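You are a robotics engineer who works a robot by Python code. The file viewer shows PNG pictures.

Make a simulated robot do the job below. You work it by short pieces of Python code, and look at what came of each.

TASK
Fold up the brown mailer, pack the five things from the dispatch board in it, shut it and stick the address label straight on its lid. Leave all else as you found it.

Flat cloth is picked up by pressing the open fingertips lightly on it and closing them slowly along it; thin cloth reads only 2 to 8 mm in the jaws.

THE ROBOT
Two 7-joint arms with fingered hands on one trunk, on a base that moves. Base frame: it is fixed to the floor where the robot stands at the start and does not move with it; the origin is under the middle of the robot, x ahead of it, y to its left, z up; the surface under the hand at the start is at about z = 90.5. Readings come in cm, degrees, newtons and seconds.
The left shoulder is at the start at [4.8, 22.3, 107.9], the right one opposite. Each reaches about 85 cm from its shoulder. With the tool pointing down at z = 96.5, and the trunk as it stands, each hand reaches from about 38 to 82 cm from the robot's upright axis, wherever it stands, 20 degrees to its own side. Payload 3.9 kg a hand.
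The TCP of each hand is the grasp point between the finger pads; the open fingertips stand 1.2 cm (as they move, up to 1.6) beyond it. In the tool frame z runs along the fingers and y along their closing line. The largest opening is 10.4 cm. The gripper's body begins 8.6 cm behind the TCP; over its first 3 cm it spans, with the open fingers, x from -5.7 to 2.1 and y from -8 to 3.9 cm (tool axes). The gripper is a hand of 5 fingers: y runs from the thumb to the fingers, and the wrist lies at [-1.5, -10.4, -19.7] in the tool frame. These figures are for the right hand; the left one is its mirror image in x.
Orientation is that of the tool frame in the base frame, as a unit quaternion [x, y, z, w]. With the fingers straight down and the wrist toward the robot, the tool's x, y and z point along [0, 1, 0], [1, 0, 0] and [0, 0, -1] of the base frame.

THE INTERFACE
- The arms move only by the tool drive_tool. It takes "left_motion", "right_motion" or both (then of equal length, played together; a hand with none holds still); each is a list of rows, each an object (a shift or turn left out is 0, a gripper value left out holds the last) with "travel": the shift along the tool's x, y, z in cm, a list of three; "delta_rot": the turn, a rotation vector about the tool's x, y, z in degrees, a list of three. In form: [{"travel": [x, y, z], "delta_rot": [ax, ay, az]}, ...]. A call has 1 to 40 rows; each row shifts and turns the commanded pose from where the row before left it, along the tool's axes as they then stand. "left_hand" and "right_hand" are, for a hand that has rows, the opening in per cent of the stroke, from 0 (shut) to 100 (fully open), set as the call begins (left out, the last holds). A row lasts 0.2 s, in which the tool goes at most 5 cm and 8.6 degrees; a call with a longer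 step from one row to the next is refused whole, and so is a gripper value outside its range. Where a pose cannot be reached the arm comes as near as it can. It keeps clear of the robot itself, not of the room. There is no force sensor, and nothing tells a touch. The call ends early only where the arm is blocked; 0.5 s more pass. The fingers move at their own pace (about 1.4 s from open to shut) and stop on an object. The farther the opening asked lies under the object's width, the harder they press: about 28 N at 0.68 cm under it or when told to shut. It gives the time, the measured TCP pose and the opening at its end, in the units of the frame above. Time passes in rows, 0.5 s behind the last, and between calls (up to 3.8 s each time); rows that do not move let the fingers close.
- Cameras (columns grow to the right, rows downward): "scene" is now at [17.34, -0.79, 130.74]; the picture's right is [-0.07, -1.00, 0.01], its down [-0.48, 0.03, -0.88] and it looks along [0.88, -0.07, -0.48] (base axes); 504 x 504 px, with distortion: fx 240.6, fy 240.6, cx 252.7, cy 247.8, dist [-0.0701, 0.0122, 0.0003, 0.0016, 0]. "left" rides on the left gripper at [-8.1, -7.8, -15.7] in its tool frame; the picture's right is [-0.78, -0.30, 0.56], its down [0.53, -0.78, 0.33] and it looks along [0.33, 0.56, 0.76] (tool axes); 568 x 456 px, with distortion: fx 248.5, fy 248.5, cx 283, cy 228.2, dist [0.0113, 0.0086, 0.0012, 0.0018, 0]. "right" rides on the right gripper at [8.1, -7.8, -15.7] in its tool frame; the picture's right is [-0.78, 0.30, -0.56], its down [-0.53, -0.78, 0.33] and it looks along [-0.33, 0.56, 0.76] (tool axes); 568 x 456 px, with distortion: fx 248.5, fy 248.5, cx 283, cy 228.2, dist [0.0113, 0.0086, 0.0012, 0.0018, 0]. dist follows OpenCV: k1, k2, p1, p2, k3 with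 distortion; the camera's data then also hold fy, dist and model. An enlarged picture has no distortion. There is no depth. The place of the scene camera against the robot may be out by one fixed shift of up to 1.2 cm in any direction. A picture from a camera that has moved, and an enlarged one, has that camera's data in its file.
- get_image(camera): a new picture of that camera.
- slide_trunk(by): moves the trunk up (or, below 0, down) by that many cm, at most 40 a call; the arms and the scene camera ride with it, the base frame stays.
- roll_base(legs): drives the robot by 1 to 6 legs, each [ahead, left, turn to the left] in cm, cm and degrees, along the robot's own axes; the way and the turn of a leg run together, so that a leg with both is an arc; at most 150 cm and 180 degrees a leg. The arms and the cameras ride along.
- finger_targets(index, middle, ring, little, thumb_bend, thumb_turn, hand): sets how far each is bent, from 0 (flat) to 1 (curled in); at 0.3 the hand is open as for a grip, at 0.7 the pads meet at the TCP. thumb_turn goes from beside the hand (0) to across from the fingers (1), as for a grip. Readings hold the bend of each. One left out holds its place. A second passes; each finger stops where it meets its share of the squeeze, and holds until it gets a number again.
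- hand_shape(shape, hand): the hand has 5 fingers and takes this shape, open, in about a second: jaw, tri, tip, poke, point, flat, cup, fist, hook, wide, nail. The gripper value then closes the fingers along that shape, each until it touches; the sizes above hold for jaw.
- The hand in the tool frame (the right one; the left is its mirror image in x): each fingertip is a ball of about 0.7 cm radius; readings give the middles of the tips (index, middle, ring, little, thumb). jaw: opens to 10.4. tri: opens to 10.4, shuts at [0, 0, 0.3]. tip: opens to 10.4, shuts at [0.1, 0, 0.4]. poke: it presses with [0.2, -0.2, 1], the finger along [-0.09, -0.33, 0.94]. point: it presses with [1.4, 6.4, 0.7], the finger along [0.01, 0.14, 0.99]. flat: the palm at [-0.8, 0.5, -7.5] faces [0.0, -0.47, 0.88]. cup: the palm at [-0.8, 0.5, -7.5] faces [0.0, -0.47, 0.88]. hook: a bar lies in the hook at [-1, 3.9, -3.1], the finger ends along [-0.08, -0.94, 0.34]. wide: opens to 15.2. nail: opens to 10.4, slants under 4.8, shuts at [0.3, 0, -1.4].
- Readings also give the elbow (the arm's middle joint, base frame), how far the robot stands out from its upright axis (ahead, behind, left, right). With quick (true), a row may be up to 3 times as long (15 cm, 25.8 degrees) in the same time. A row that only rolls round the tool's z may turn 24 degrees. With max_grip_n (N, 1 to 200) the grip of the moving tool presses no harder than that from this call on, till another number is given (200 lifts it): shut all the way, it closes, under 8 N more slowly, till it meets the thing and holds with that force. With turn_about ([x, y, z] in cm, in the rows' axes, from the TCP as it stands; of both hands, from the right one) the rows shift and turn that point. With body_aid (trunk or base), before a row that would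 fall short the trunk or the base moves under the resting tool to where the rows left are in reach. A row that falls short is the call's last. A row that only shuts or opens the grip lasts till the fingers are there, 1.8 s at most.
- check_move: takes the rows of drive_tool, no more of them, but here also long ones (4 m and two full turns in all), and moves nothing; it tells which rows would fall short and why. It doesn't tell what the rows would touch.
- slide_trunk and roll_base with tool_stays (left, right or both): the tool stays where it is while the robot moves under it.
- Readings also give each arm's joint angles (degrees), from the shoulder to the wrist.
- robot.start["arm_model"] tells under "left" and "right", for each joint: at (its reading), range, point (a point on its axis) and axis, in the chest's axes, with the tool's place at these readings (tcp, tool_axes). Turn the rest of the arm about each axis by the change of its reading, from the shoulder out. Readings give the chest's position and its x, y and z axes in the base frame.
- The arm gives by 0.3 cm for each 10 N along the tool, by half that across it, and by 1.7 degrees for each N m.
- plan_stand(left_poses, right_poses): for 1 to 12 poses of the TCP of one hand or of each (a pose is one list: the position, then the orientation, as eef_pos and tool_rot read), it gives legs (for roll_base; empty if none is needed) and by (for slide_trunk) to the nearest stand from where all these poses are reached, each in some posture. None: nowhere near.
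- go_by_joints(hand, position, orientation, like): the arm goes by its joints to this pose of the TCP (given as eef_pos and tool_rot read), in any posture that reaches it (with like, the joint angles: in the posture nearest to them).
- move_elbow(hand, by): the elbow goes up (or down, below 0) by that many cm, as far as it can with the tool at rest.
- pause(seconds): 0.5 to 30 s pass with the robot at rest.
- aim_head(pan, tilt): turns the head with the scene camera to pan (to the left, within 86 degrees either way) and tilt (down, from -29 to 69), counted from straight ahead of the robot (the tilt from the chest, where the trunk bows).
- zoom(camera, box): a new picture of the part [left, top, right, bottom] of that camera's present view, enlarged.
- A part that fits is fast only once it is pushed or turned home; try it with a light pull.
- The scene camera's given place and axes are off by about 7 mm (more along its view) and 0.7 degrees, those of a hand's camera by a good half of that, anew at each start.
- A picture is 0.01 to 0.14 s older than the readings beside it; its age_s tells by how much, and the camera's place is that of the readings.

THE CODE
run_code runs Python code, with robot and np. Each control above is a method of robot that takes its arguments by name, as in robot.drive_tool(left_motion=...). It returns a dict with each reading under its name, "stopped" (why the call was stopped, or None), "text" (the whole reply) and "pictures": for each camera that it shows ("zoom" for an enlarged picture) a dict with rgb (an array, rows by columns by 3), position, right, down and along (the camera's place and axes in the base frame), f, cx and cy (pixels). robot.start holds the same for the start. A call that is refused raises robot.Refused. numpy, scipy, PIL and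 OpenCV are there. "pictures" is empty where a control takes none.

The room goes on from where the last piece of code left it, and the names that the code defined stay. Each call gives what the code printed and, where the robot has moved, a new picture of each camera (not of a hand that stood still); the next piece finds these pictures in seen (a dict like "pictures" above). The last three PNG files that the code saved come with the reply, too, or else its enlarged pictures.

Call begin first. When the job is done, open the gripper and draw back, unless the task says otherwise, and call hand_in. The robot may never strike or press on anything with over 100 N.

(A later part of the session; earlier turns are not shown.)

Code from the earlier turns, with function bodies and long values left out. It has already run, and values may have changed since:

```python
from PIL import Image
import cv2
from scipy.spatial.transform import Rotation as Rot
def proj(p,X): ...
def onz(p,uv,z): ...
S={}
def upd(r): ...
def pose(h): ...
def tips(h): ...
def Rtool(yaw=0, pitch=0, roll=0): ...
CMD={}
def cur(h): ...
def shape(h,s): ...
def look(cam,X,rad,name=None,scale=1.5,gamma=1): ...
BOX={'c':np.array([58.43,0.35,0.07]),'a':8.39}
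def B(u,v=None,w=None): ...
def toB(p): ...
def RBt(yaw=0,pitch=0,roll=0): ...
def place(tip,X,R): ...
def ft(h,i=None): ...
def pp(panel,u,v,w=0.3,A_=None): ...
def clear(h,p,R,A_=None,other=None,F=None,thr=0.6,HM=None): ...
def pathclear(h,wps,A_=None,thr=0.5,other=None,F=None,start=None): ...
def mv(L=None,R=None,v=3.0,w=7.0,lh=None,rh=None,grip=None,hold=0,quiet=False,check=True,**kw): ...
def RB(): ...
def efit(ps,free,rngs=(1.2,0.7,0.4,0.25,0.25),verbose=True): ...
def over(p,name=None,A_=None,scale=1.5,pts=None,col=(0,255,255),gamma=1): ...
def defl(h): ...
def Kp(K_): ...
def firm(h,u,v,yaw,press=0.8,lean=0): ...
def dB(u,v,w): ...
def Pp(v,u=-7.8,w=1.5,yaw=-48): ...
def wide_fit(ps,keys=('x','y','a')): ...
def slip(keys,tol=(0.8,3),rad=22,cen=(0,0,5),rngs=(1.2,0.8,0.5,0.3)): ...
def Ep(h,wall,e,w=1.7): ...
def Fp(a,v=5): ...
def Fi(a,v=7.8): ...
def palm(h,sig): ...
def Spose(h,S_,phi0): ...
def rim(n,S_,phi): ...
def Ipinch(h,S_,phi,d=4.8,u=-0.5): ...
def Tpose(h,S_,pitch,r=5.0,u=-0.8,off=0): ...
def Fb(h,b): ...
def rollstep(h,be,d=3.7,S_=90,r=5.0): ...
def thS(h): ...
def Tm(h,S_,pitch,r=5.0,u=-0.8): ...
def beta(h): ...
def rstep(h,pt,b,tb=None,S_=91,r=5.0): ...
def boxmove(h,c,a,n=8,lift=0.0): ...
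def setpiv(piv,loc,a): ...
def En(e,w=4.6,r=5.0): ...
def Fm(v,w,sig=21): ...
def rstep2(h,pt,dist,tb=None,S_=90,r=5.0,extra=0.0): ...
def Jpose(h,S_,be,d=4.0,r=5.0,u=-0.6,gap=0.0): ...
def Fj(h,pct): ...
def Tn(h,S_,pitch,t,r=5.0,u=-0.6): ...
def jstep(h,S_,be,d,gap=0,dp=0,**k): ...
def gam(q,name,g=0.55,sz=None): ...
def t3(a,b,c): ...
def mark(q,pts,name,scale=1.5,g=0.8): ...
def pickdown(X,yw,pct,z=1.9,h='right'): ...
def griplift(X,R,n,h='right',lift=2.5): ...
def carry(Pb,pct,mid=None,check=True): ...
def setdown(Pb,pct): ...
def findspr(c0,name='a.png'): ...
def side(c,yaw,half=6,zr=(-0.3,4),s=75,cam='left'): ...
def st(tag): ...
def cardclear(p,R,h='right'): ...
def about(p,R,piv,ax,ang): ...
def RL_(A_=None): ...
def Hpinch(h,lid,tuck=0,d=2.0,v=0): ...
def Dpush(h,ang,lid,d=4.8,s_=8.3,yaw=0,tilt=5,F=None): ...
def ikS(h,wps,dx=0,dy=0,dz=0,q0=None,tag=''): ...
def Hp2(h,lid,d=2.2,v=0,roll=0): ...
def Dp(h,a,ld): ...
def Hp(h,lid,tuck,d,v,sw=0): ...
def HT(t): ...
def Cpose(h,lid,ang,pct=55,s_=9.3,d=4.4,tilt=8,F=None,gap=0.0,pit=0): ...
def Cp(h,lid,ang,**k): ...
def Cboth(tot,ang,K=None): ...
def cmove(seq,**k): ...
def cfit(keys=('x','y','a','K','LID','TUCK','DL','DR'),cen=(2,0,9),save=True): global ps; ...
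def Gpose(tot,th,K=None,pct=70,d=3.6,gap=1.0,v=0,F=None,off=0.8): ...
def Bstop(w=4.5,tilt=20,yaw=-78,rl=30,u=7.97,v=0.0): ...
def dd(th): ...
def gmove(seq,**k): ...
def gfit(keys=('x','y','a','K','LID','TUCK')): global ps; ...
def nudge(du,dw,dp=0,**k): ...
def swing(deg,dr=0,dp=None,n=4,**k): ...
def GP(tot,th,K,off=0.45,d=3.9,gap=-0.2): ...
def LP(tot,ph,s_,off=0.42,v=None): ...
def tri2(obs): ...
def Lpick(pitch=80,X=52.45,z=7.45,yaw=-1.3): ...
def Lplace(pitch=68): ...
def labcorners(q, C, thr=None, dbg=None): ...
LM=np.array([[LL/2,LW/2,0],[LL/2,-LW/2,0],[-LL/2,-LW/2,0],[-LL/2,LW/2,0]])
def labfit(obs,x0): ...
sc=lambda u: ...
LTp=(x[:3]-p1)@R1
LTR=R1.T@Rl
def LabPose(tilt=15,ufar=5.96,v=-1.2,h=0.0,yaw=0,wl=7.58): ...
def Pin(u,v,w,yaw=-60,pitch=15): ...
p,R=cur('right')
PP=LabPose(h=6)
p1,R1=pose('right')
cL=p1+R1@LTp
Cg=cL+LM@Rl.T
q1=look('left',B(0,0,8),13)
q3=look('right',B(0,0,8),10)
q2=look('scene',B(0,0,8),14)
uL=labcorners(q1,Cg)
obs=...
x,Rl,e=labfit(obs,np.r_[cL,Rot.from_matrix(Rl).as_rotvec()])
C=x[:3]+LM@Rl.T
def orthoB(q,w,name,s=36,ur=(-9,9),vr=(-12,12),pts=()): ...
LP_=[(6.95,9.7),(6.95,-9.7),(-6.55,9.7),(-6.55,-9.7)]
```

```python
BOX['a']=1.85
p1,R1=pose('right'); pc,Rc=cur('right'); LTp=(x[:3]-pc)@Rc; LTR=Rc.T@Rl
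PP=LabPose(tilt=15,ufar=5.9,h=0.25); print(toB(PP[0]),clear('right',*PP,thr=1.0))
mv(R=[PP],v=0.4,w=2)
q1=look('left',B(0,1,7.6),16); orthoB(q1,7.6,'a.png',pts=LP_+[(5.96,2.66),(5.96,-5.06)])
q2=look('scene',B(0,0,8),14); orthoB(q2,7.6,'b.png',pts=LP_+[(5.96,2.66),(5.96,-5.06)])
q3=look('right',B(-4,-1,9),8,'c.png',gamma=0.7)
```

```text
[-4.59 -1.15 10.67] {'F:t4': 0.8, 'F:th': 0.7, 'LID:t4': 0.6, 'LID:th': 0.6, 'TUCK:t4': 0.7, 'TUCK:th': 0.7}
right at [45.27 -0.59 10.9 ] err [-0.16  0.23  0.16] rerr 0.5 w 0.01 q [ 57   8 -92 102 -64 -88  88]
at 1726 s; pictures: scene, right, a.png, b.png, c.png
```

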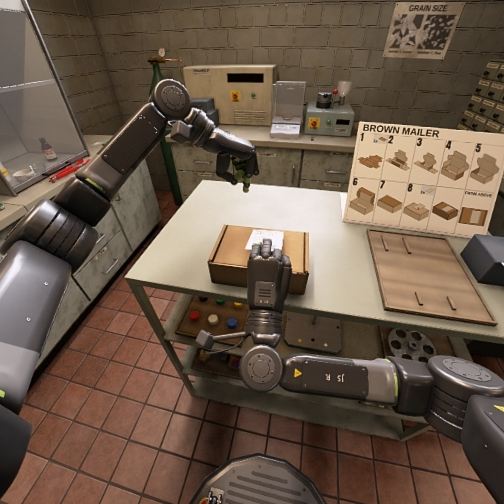

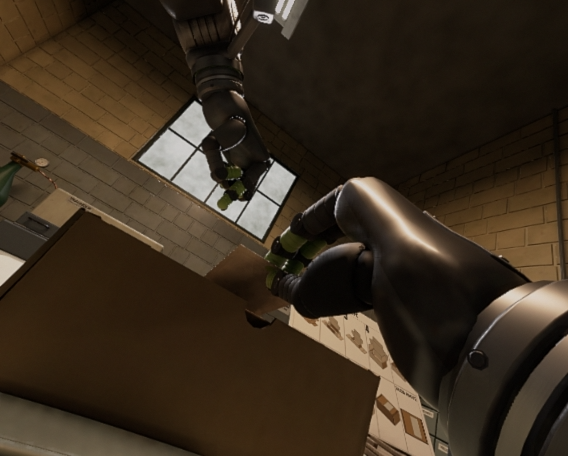

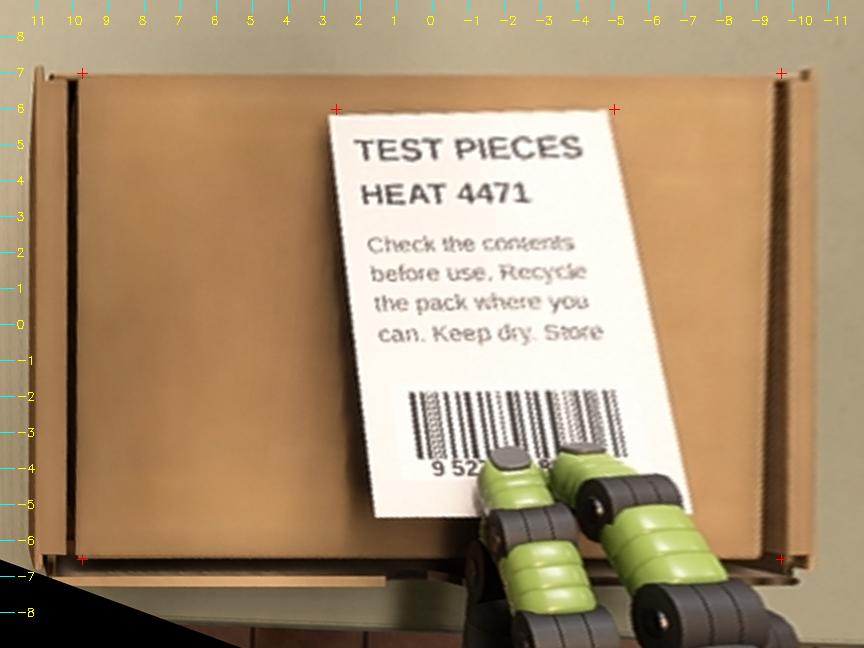

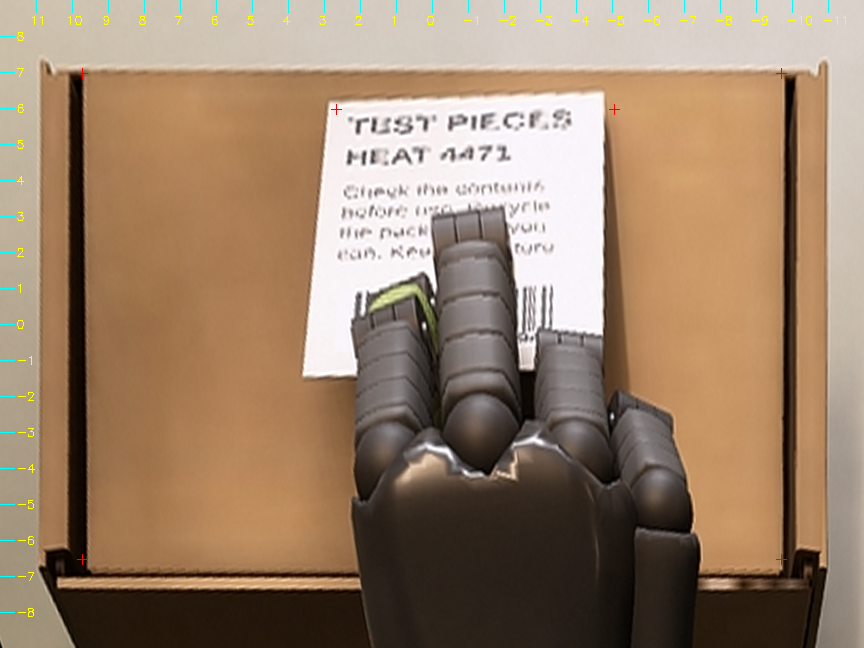

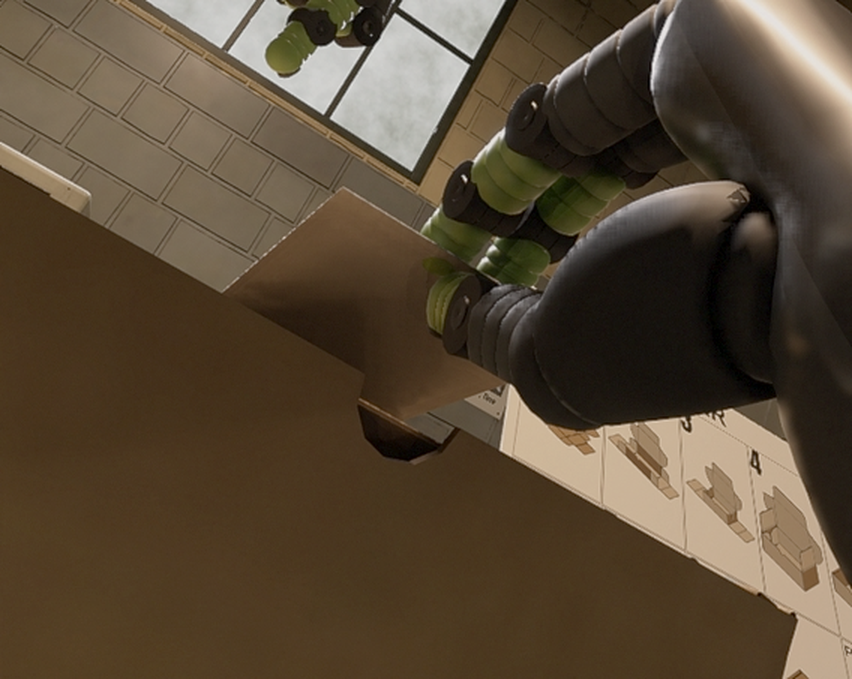

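```python
PP=LabPose(tilt=15,ufar=5.9,h=-0.3,yaw=-1.2); mv(R=[LabPose(tilt=15,ufar=5.9,h=0.2,yaw=-1.2),PP],v=0.2,w=1)
FPK=np.array(ft('left')[0]); print(FPK)
def Pin(u,v,w,yaw=-70,pitch=15): return place(FPK,B(u,v,w),RBt(yaw,pitch))
W=[Pin(4.9,-1.0,12),Pin(4.9,-1.0,9.4)]; print(pathclear('left',W+[Pin(4.9,-1,8.4)],thr=1.0))
mv(L=W,v=1.5)
q1=look('left',B(0,0,7.6),14); orthoB(q1,7.6,'a.png',pts=LP_+[(5.96,2.66),(5.96,-5.06)])
q2=look('scene',B(0,0,8),14); orthoB(q2,7.6,'b.png',pts=LP_+[(5.96,2.66),(5.96,-5.06)])
```

```text
right at [45.23 -0.51 10.24] err [-0.2   0.1   0.05] rerr 0.4 w 0.01 q [ 56   7 -92 100 -65 -89  88]
[-0.19  0.02  0.33]
{'LID:t0': 0.1}
left at [55.07 -0.28  9.86] err [ 0.02 -0.08  0.08] rerr 0.3 w 0.0 q [ 76  33 -55  76  97 -66 -34]
at 1730 s; pictures: scene, right, left, a.png, b.png
```

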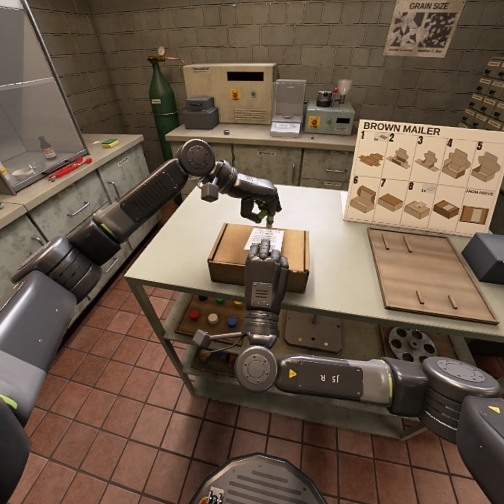

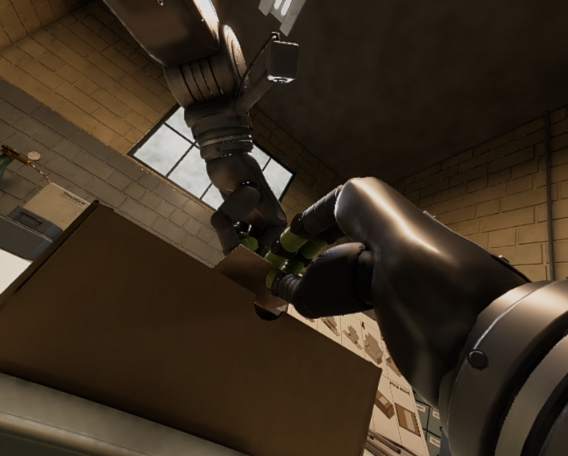

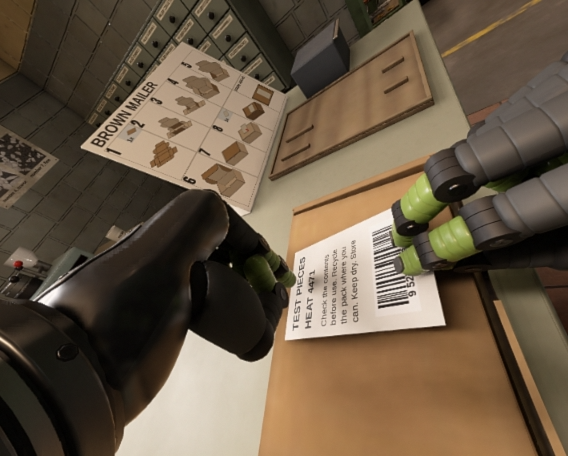

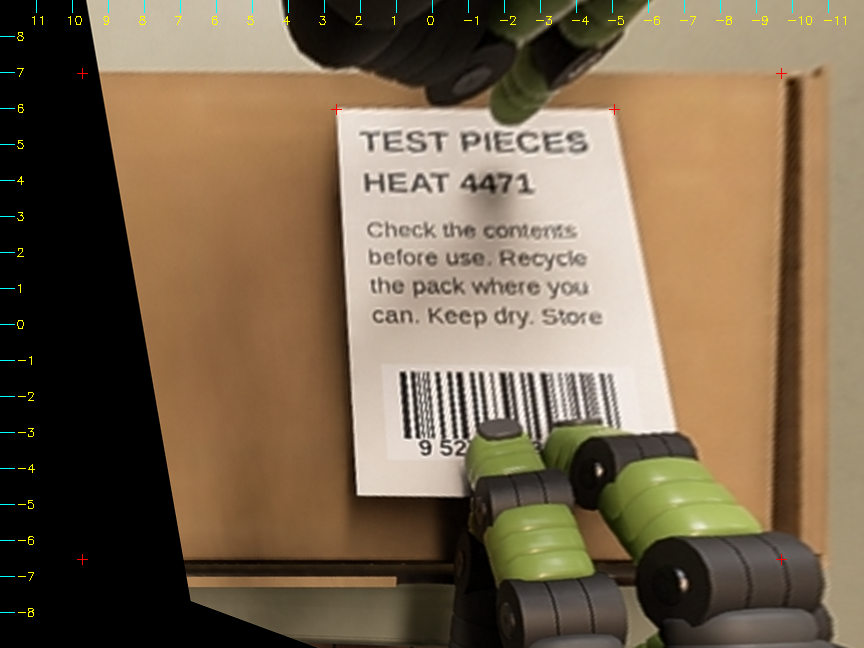

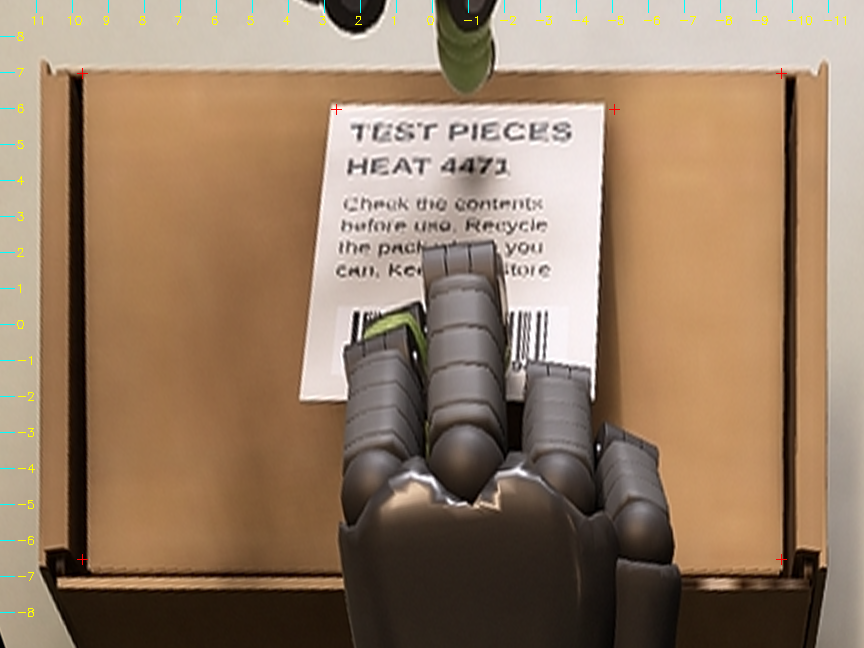

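```python
mv(L=[Pin(4.9,-1.0,8.3)],v=0.3); print(ft('left')[0],toB(tips('left')[0]))
q1=look('left',B(0,0,7.6),14); orthoB(q1,7.6,'a.png',pts=LP_+[(5.96,2.66),(5.96,-5.06)])
p,R=cur('right')
mv(R=[(p+[0,0,0.45],R)],rh=10,v=0.2,hold=3); print(S['right_width'],toB(tips('right')[[0,1,4]]))
p,R=cur('right'); pl,Rl_=cur('left')
mv(R=[(p+dB(-1.2,0,0),R),(p+dB(-3.5,0,0.3),R)],L=[(pl,Rl_),(pl+[0,0,-0.25],Rl_)],v=0.3)
q1=look('left',B(0,0,7.6),14); orthoB(q1,7.6,'b.png',pts=LP_+[(5.96,2.66),(5.96,-5.06),(-5.56,2.66),(-5.56,-5.06)])
q2=look('scene',B(0,0,8),14); orthoB(q2,7.6,'c.png',pts=LP_+[(5.96,2.66),(5.96,-5.06),(-5.56,2.66),(-5.56,-5.06)])
```

```text
left at [54.97 -0.29  8.86] err [-0.08 -0.1   0.18] rerr 0.3 w 0.0 q [ 75  33 -55  76  97 -65 -35]
[-0.19  0.02  0.33] [ 4.81 -1.09  8.48]
right at [45.38 -0.32 10.59] err [-0.05  0.28 -0.05] rerr 0.3 w 1.03 q [ 56   7 -91 101 -64 -89  87]
1.03 [[-4.05  0.21 11.58]
 [-3.97 -1.42 11.71]
 [-4.54 -0.63  9.13]]
left at [55.12 -0.34  8.52] err [ 0.06 -0.14  0.09] rerr 0.3 w 0.0 q [ 75  33 -55  76  96 -65 -35]
right at [41.63 -0.56 11.07] err [-0.3   0.15  0.13] rerr 0.5 w 0.93 q [ 55   7 -93 107 -66 -93  82]
at 1735 s; pictures: scene, right, left, a.png, b.png, c.png
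```

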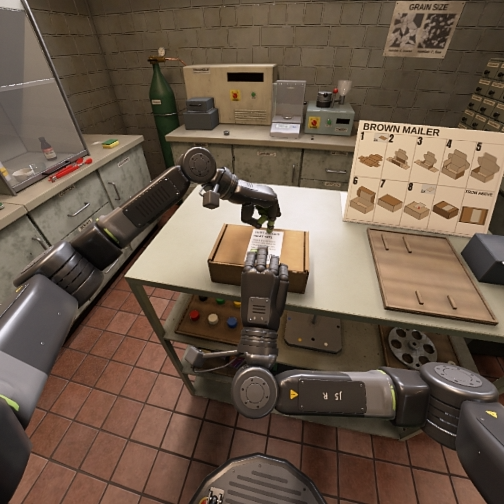

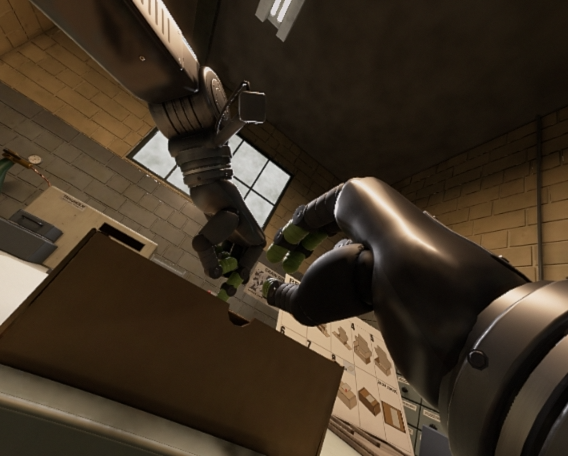

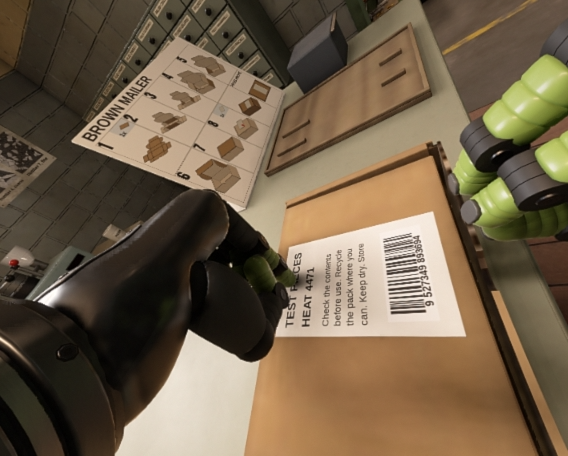

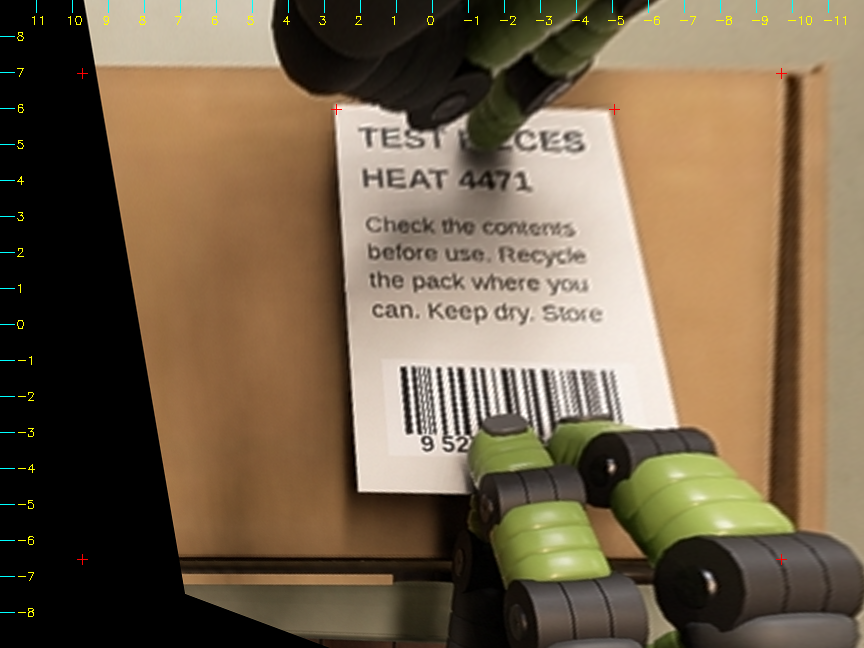

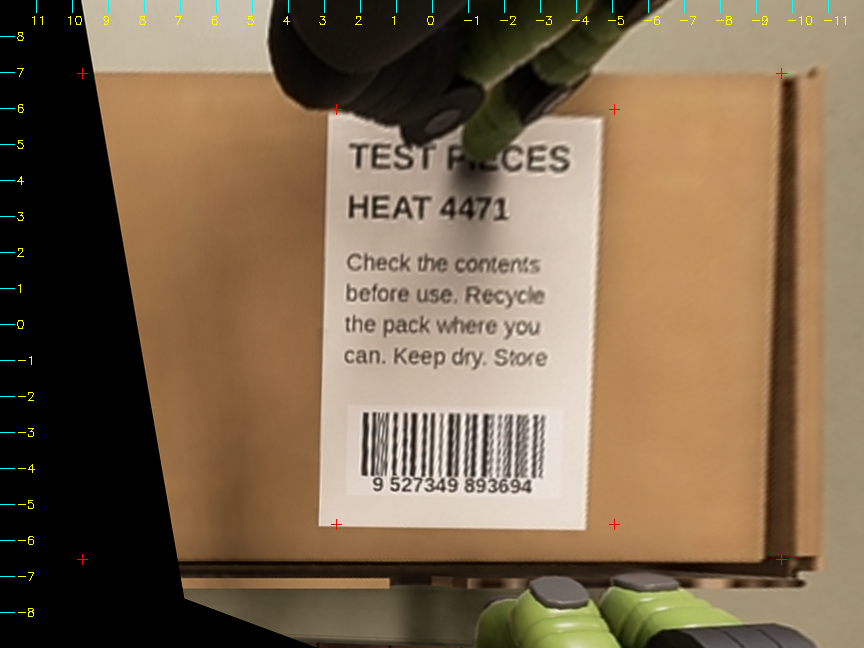

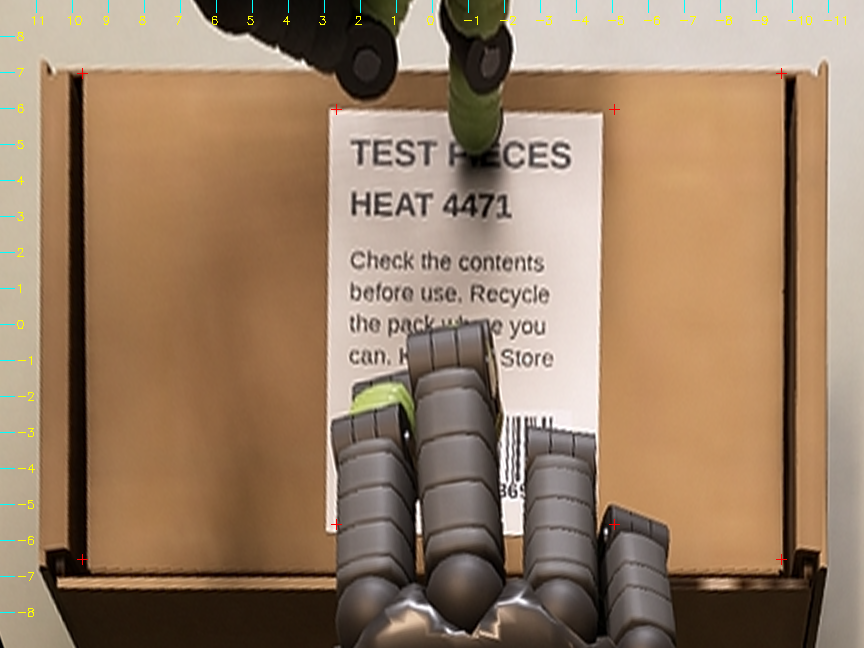

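```python
p,R=cur('right'); mv(R=[(p+dB(-3,-4,5),R),(p+dB(-3,-26,14),Rtool(0,50))],rh=60,grip=200,v=2.5)
def press(u,v,w=7.65):
    mv(L=[Pin(u,v,9.6)],v=2,quiet=True); mv(L=[Pin(u,v,8.5),Pin(u,v,w)],v=0.35,hold=6,quiet=True)
    print((u,v),'tip',toB(tips('left')[0]).round(2),'give',defl('left')[1][2],'finger',ft('left')[0].round(2))
    mv(L=[Pin(u,v,9.6)],v=0.8,quiet=True)
mv(L=[Pin(4.9,-1.0,7.7)],v=0.3,hold=6); print(ft('left')[0],toB(tips('left')[0]))
mv(L=[Pin(4.9,-1.0,9.6)],v=0.6,quiet=True)
press(0.1,-0.9,7.5)
q1=look('left',B(0,0,7.6),14); orthoB(q1,7.55,'a.png',pts=LP_)
q2=look('scene',B(0,0,8),14); orthoB(q2,7.55,'b.png',pts=LP_)
```

```text
Traceback (most recent call last):
  File "code275", line 1, in <module>
    p,R=cur('right'); mv(R=[(p+dB(-3,-4,5),R),(p+dB(-3,-26,14),Rtool(0,50))],rh=60,grip=200,v=2.5)
                      ~~^^^^^^^^^^^^^^^^^^^^^^^^^^^^^^^^^^^^^^^^^^^^^^^^^^^^^^^^^^^^^^^^^^^^^^^^^^
  File "code43", line 19, in mv
    if 'fall short' in t: raise Short('precheck (rows from %d of %d): '%(i,n)+t.split('fingertips')[0])
                          ^^^^^^^^^^^^^^^^^^^^^^^^^^^^^^^^^^^^^^^^^^^^^^^^^^^^^^^^^^^^^^^^^^^^^^^^^^^^^
Short: precheck (rows from 0 of 13): right hand would fall short: row 9, 10, 11, 12, 13 (row 9: joint 4 at its end (1 is at the shoulder); short by 2.2 cm and 3.0 degrees; the last pose is in reach with the trunk moved by -10.0 cm; with body_aid the robot looks for a place from which the rows are in reach)
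right
at 1735 s; pictures: scene
```

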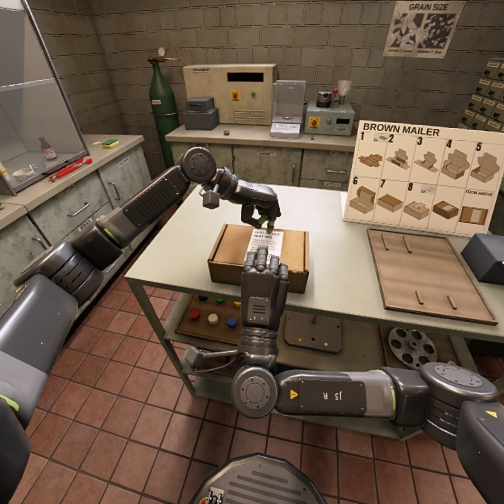

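```python
p,R=cur('right'); WR=[(p+dB(-1,-3,5),R),(np.array([47,-27,24.]),Rtool(0,40))]
print(pathclear('right',WR,thr=1.5)); mv(R=WR,rh=40,grip=200,v=2.5)
def press(u,v,w=7.65):
    mv(L=[Pin(u,v,9.6)],v=2,quiet=True); mv(L=[Pin(u,v,8.5),Pin(u,v,w)],v=0.35,hold=6,quiet=True)
    print((u,v),'tip',toB(tips('left')[0]).round(2),'give',defl('left')[1][2],'finger',ft('left')[0].round(2))
    mv(L=[Pin(u,v,9.6)],v=0.8,quiet=True)
mv(L=[Pin(4.9,-1.0,7.7)],v=0.3,hold=6); print(ft('left')[0],toB(tips('left')[0]))
mv(L=[Pin(4.9,-1.0,9.6)],v=0.6,quiet=True)
press(0.1,-0.9,7.5)
q1=look('left',B(0,0,7.6),14); orthoB(q1,7.55,'a.png',pts=LP_)
q2=look('scene',B(0,0,8),14); orthoB(q2,7.55,'b.png',pts=LP_)
```

```text
{}
right at [ 46.97 -27.27  24.04] err [-0.03 -0.27  0.04] rerr 0.4 w 3.82 q [ 71  44 -44 132  23 -91  57]
left at [55.16 -0.53  8.5 ] err [ 0.11 -0.33  0.42] rerr 0.2 w 0.0 q [ 75  33 -55  76  97 -64 -35]
[-0.26  0.14  0.38] [ 4.97 -1.48  8.1 ]
(0.1, -0.9) tip [ 0.19 -0.94  7.94] give 0.38 finger [-0.14 -0.01  0.26]
at 1748 s; pictures: scene, right, left, a.png, b.png
```

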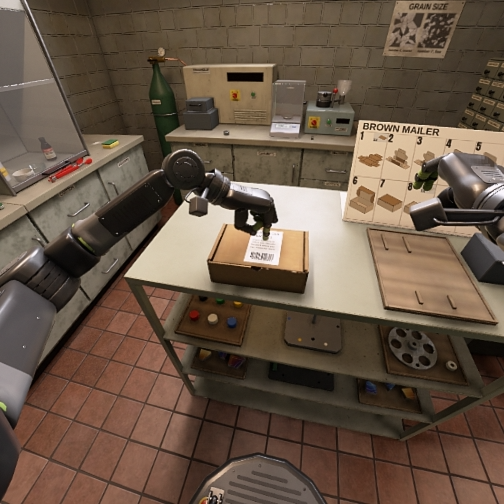

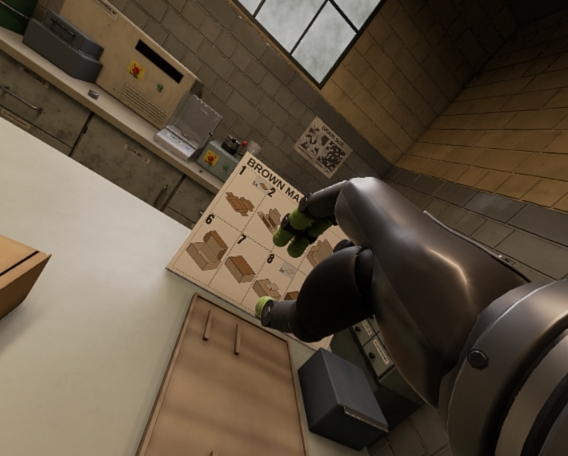

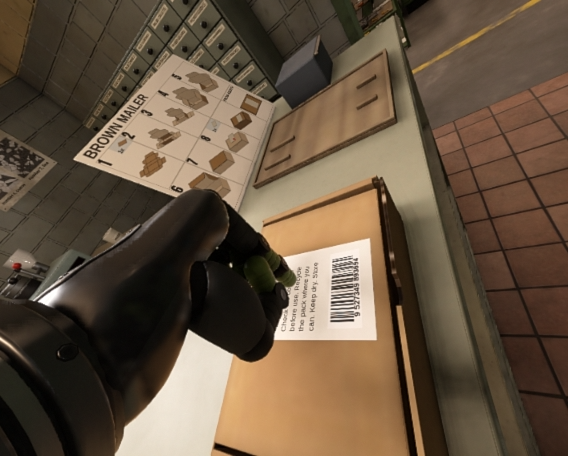

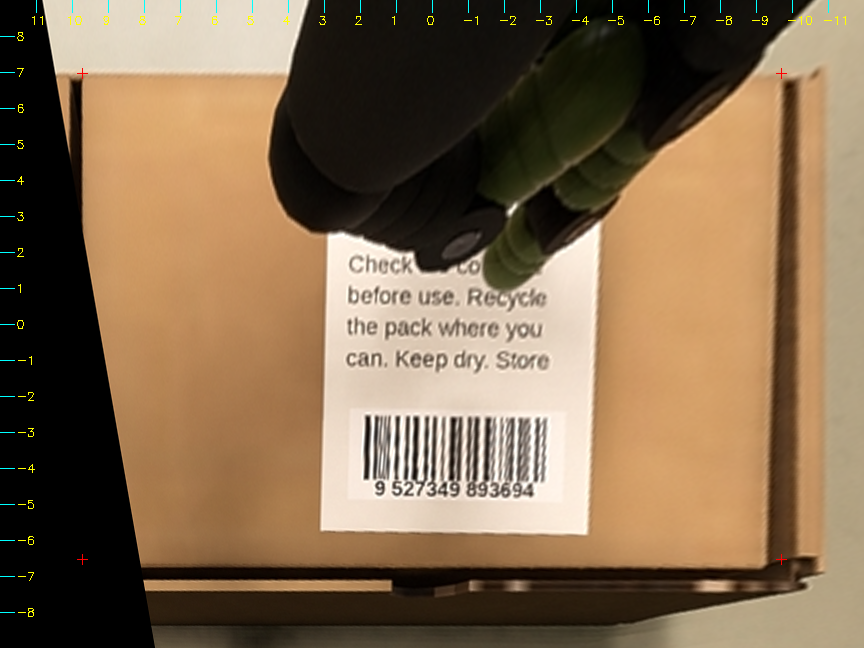

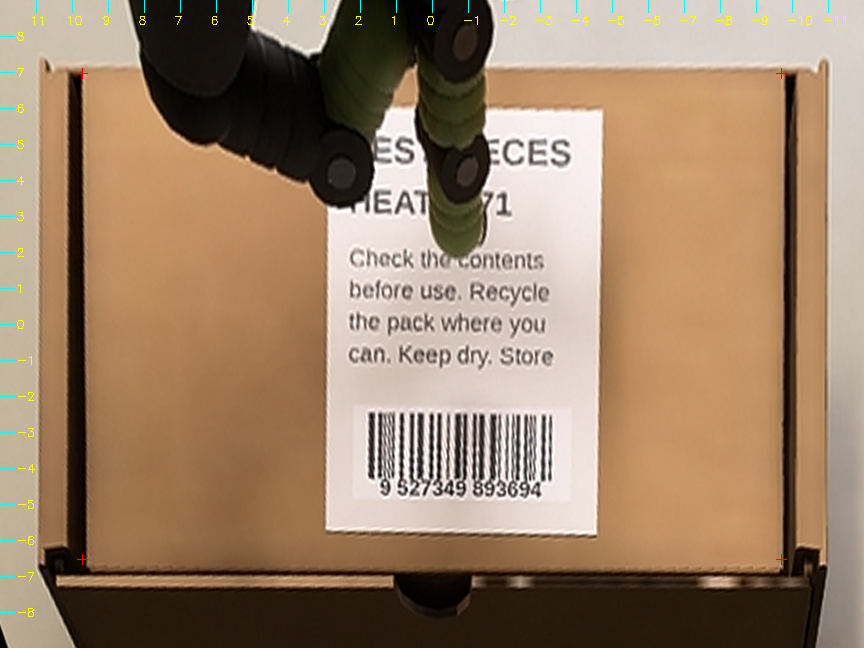

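```python
for u,v,w in((4.6,1.8,7.7),(4.6,-3.5,7.7),(0.1,-3.4,7.55),(-4.5,-3.3,7.45),(-4.5,-0.8,7.45),(-4.5,1.9,7.45),(0.1,1.9,7.55)): press(u,v,w)
def labpos(q):
    Cg=B(np.array([[5.95,2.85,7.55],[5.85,-4.75,7.55],[-5.85,-4.6,7.5],[-5.75,2.95,7.5]])); u=labcorners(q,Cg); return toB(onz(q,u,7.6))[:,:2]
mv(L=[Pin(-2,10,14)],v=3,quiet=True)
qa=look('scene',B(0,0,8),14); ia=orthoB(qa,7.55,'a.png',pts=LP_); print(labpos(qa).round(2).tolist())
mv(L=[Pin(0.1,-0.9,9.6)],v=3,quiet=True); mv(L=[Pin(0.1,-0.9,8.0)],v=0.3,hold=2,quiet=True); print(toB(tips('left')[0]),defl('left')[1])
mv(L=[Pin(0.1,-1.6,8.0)],v=0.15,hold=2,quiet=True); print(toB(tips('left')[0]),defl('left')[1])
mv(L=[Pin(0.1,-1.6,10)],v=0.6,quiet=True); mv(L=[Pin(-2,10,14)],v=3,quiet=True)
qb=look('scene',B(0,0,8),14); ib=orthoB(qb,7.55,'b.png',pts=LP_); print(labpos(qb).round(2).tolist())
```

```text
(4.6, 1.8) tip [4.73 1.65 8.18] give 0.44 finger [-0.18 -0.01  0.28]
(4.6, -3.5) tip [ 4.7  -3.48  8.14] give 0.4 finger [-0.21  0.14  0.32]
(0.1, -3.4) tip [ 0.24 -3.54  7.96] give 0.37 finger [-0.21  0.14  0.32]
(-4.5, -3.3) tip [-4.37 -3.44  7.77] give 0.31 finger [-0.24  0.01  0.31]
(-4.5, -0.8) tip [-4.34 -0.88  7.73] give 0.29 finger [-0.17  0.14  0.37]
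(-4.5, 1.9) tip [-4.4   2.01  7.69] give 0.23 finger [-0.17 -0.12  0.28]
(0.1, 1.9) tip [0.22 1.84 8.11] give 0.48 finger [-0.23  0.02  0.24]
[[6.08, 2.89], [5.98, -4.73], [-5.82, -4.57], [-5.7, 2.98]]
[ 0.32 -1.01  8.04] [ 0.2  -0.11 -0.02]
[ 0.35 -1.66  8.01] [ 0.25 -0.11  0.03]
[[6.08, 2.88], [5.97, -4.73], [-5.82, -4.59], [-5.71, 2.97]]
at 1792 s; pictures: scene, left, a.png, b.png
```

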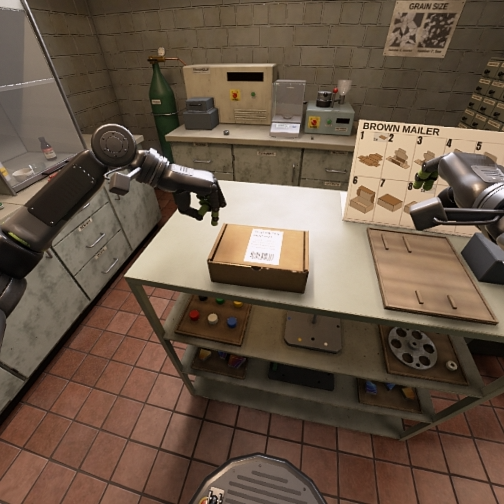

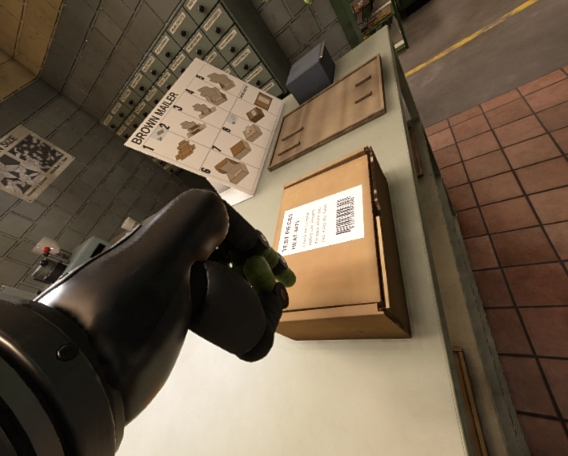

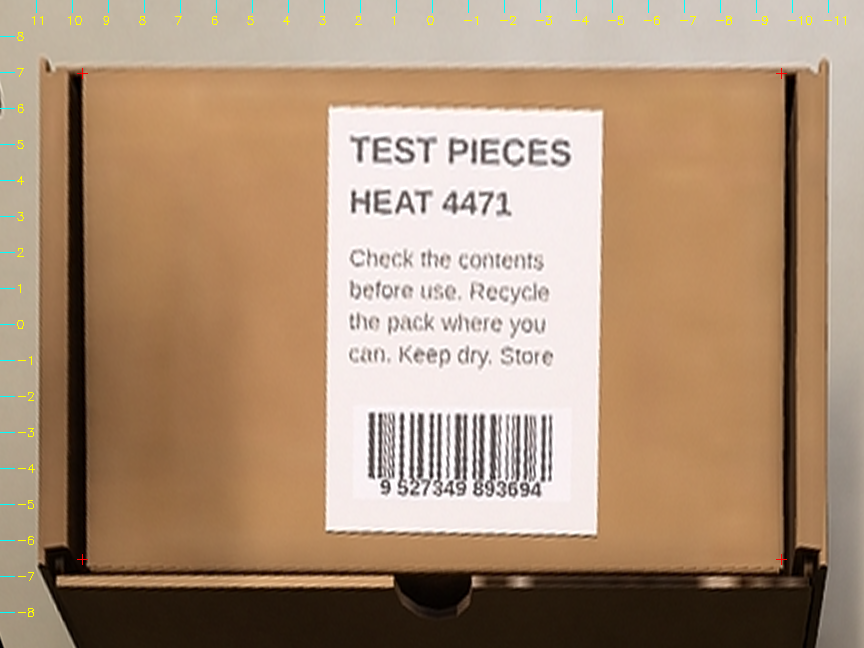

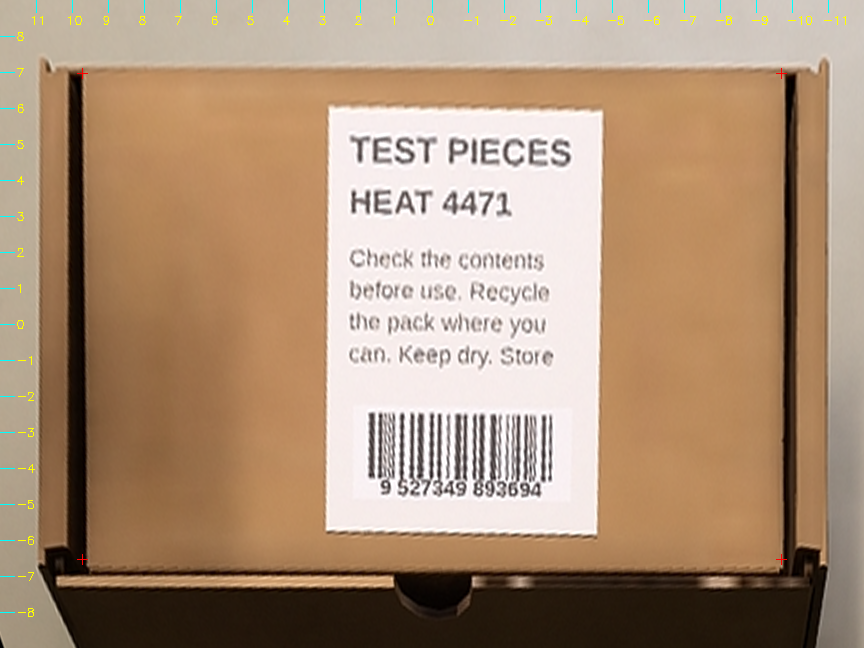

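```python
mv(L=[Pin(0.1,-0.5,9.6)],v=3,quiet=True); mv(L=[Pin(0.1,-0.5,7.75)],v=0.3,hold=2,quiet=True); print(toB(tips('left')[0]),defl('left')[1])
mv(L=[Pin(0.1,-1.3,7.75)],v=0.15,hold=2,quiet=True); print(toB(tips('left')[0]),defl('left')[1])
mv(L=[Pin(0.1,-1.3,10)],v=0.6,quiet=True); mv(L=[Pin(-2,10,16),(np.array([46,24,26.]),Rtool(-45,15))],v=3,quiet=True)
shape('left','jaw'); shape('right','jaw')
mv(L=[cur('left')],R=[(np.array([45,-38,28.]),Rtool(0,25))],lh=100,rh=100,v=3,hold=4)
upd(robot.pause(seconds=10))
qb=look('scene',B(0,0,8),14); ib=orthoB(qb,7.55,'a.png',pts=LP_); print(labpos(qb).round(2).tolist())
look('left',B(0,0,5),14,'b.png',gamma=0.85); look('right',B(0,0,5),14,'c.png',gamma=0.85)
```

```text
[ 0.2  -0.7   8.05] [ 0.09 -0.13  0.24]
[-0.02 -0.72  7.98] [ 0.17 -0.01  0.13]
left at [46.18 24.13 25.94] err [ 0.18  0.13 -0.06] rerr 0.3 w 10.09 q [ 85  66 -43  90 104 -80 -18]
right at [ 45.05 -37.86  28.07] err [0.05 0.14 0.07] rerr 0.5 w 10.35 q [ 78  57 -32 121  55 -92  42]
[[6.08, 2.88], [5.99, -4.73], [-5.82, -4.58], [-5.7, 2.97]]
at 1816 s; pictures: scene, right, left, a.png, b.png, c.png
```

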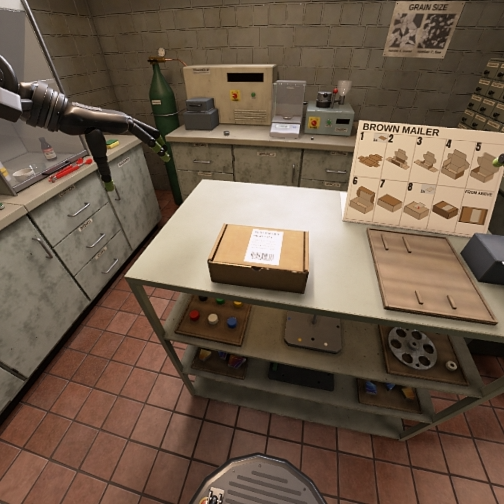

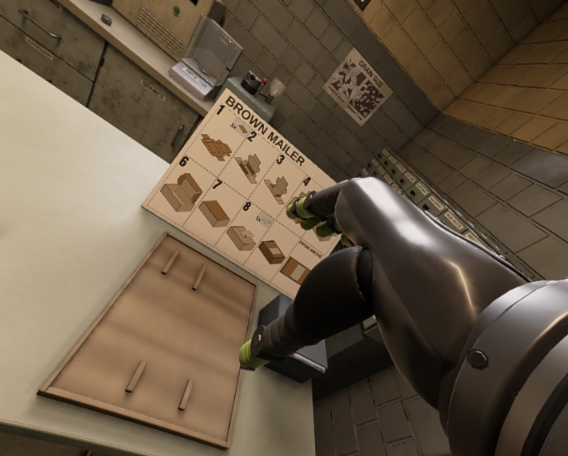

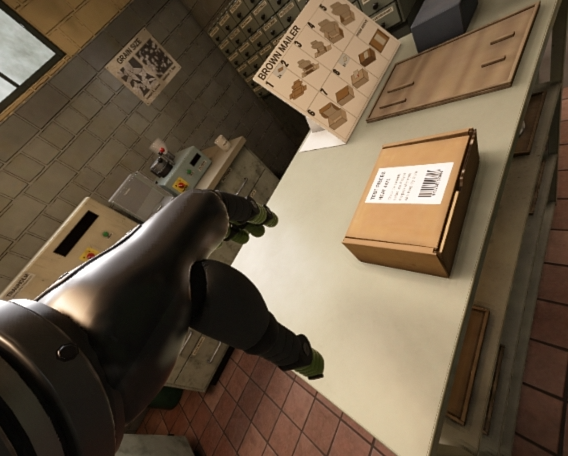

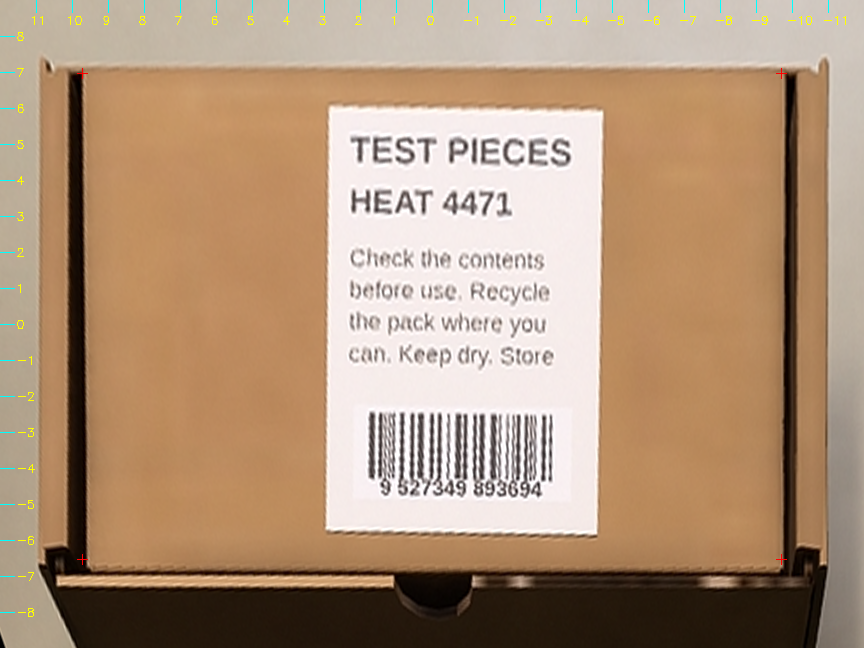

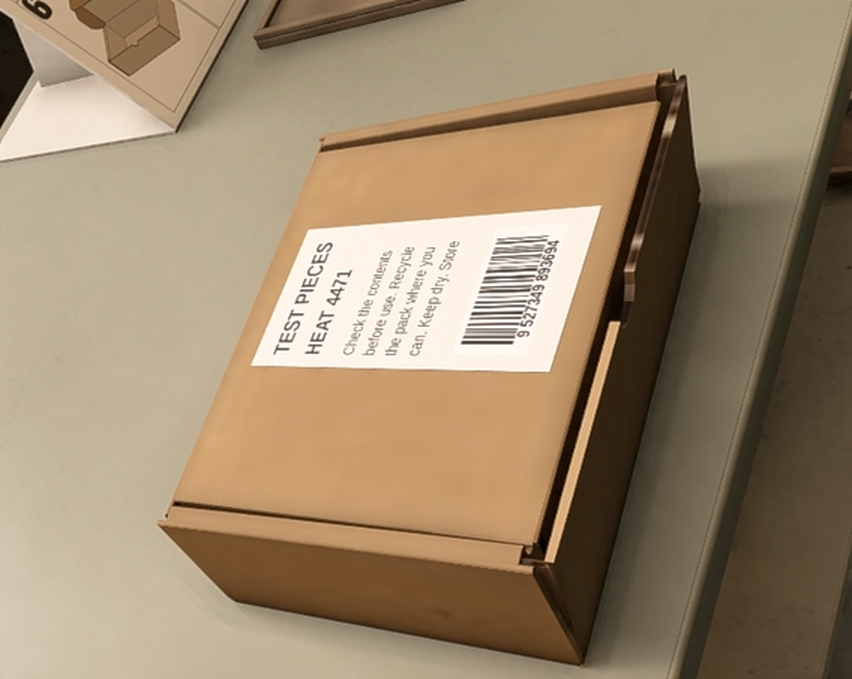

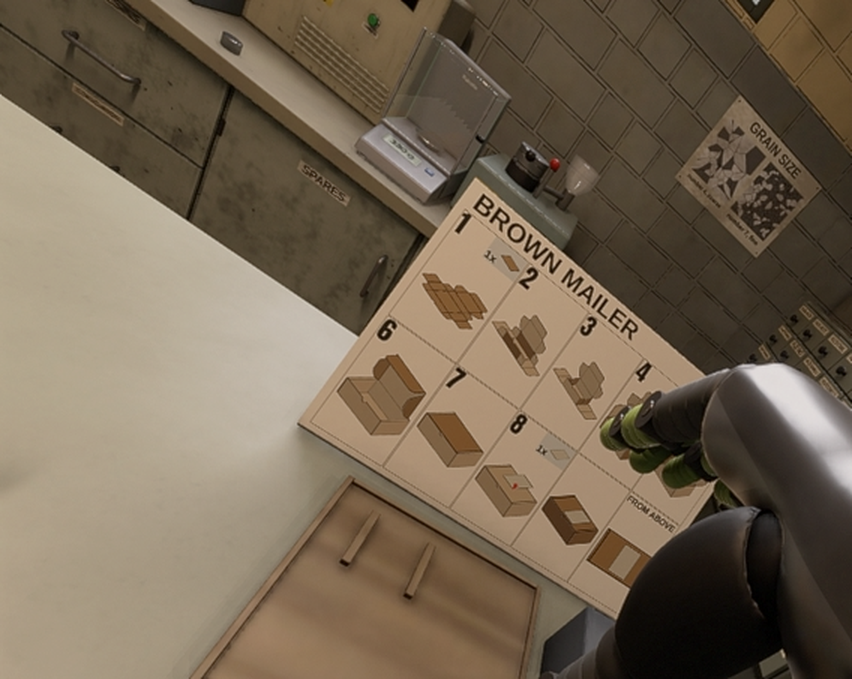

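Request:
hand_in()

```text
Handed in.
```

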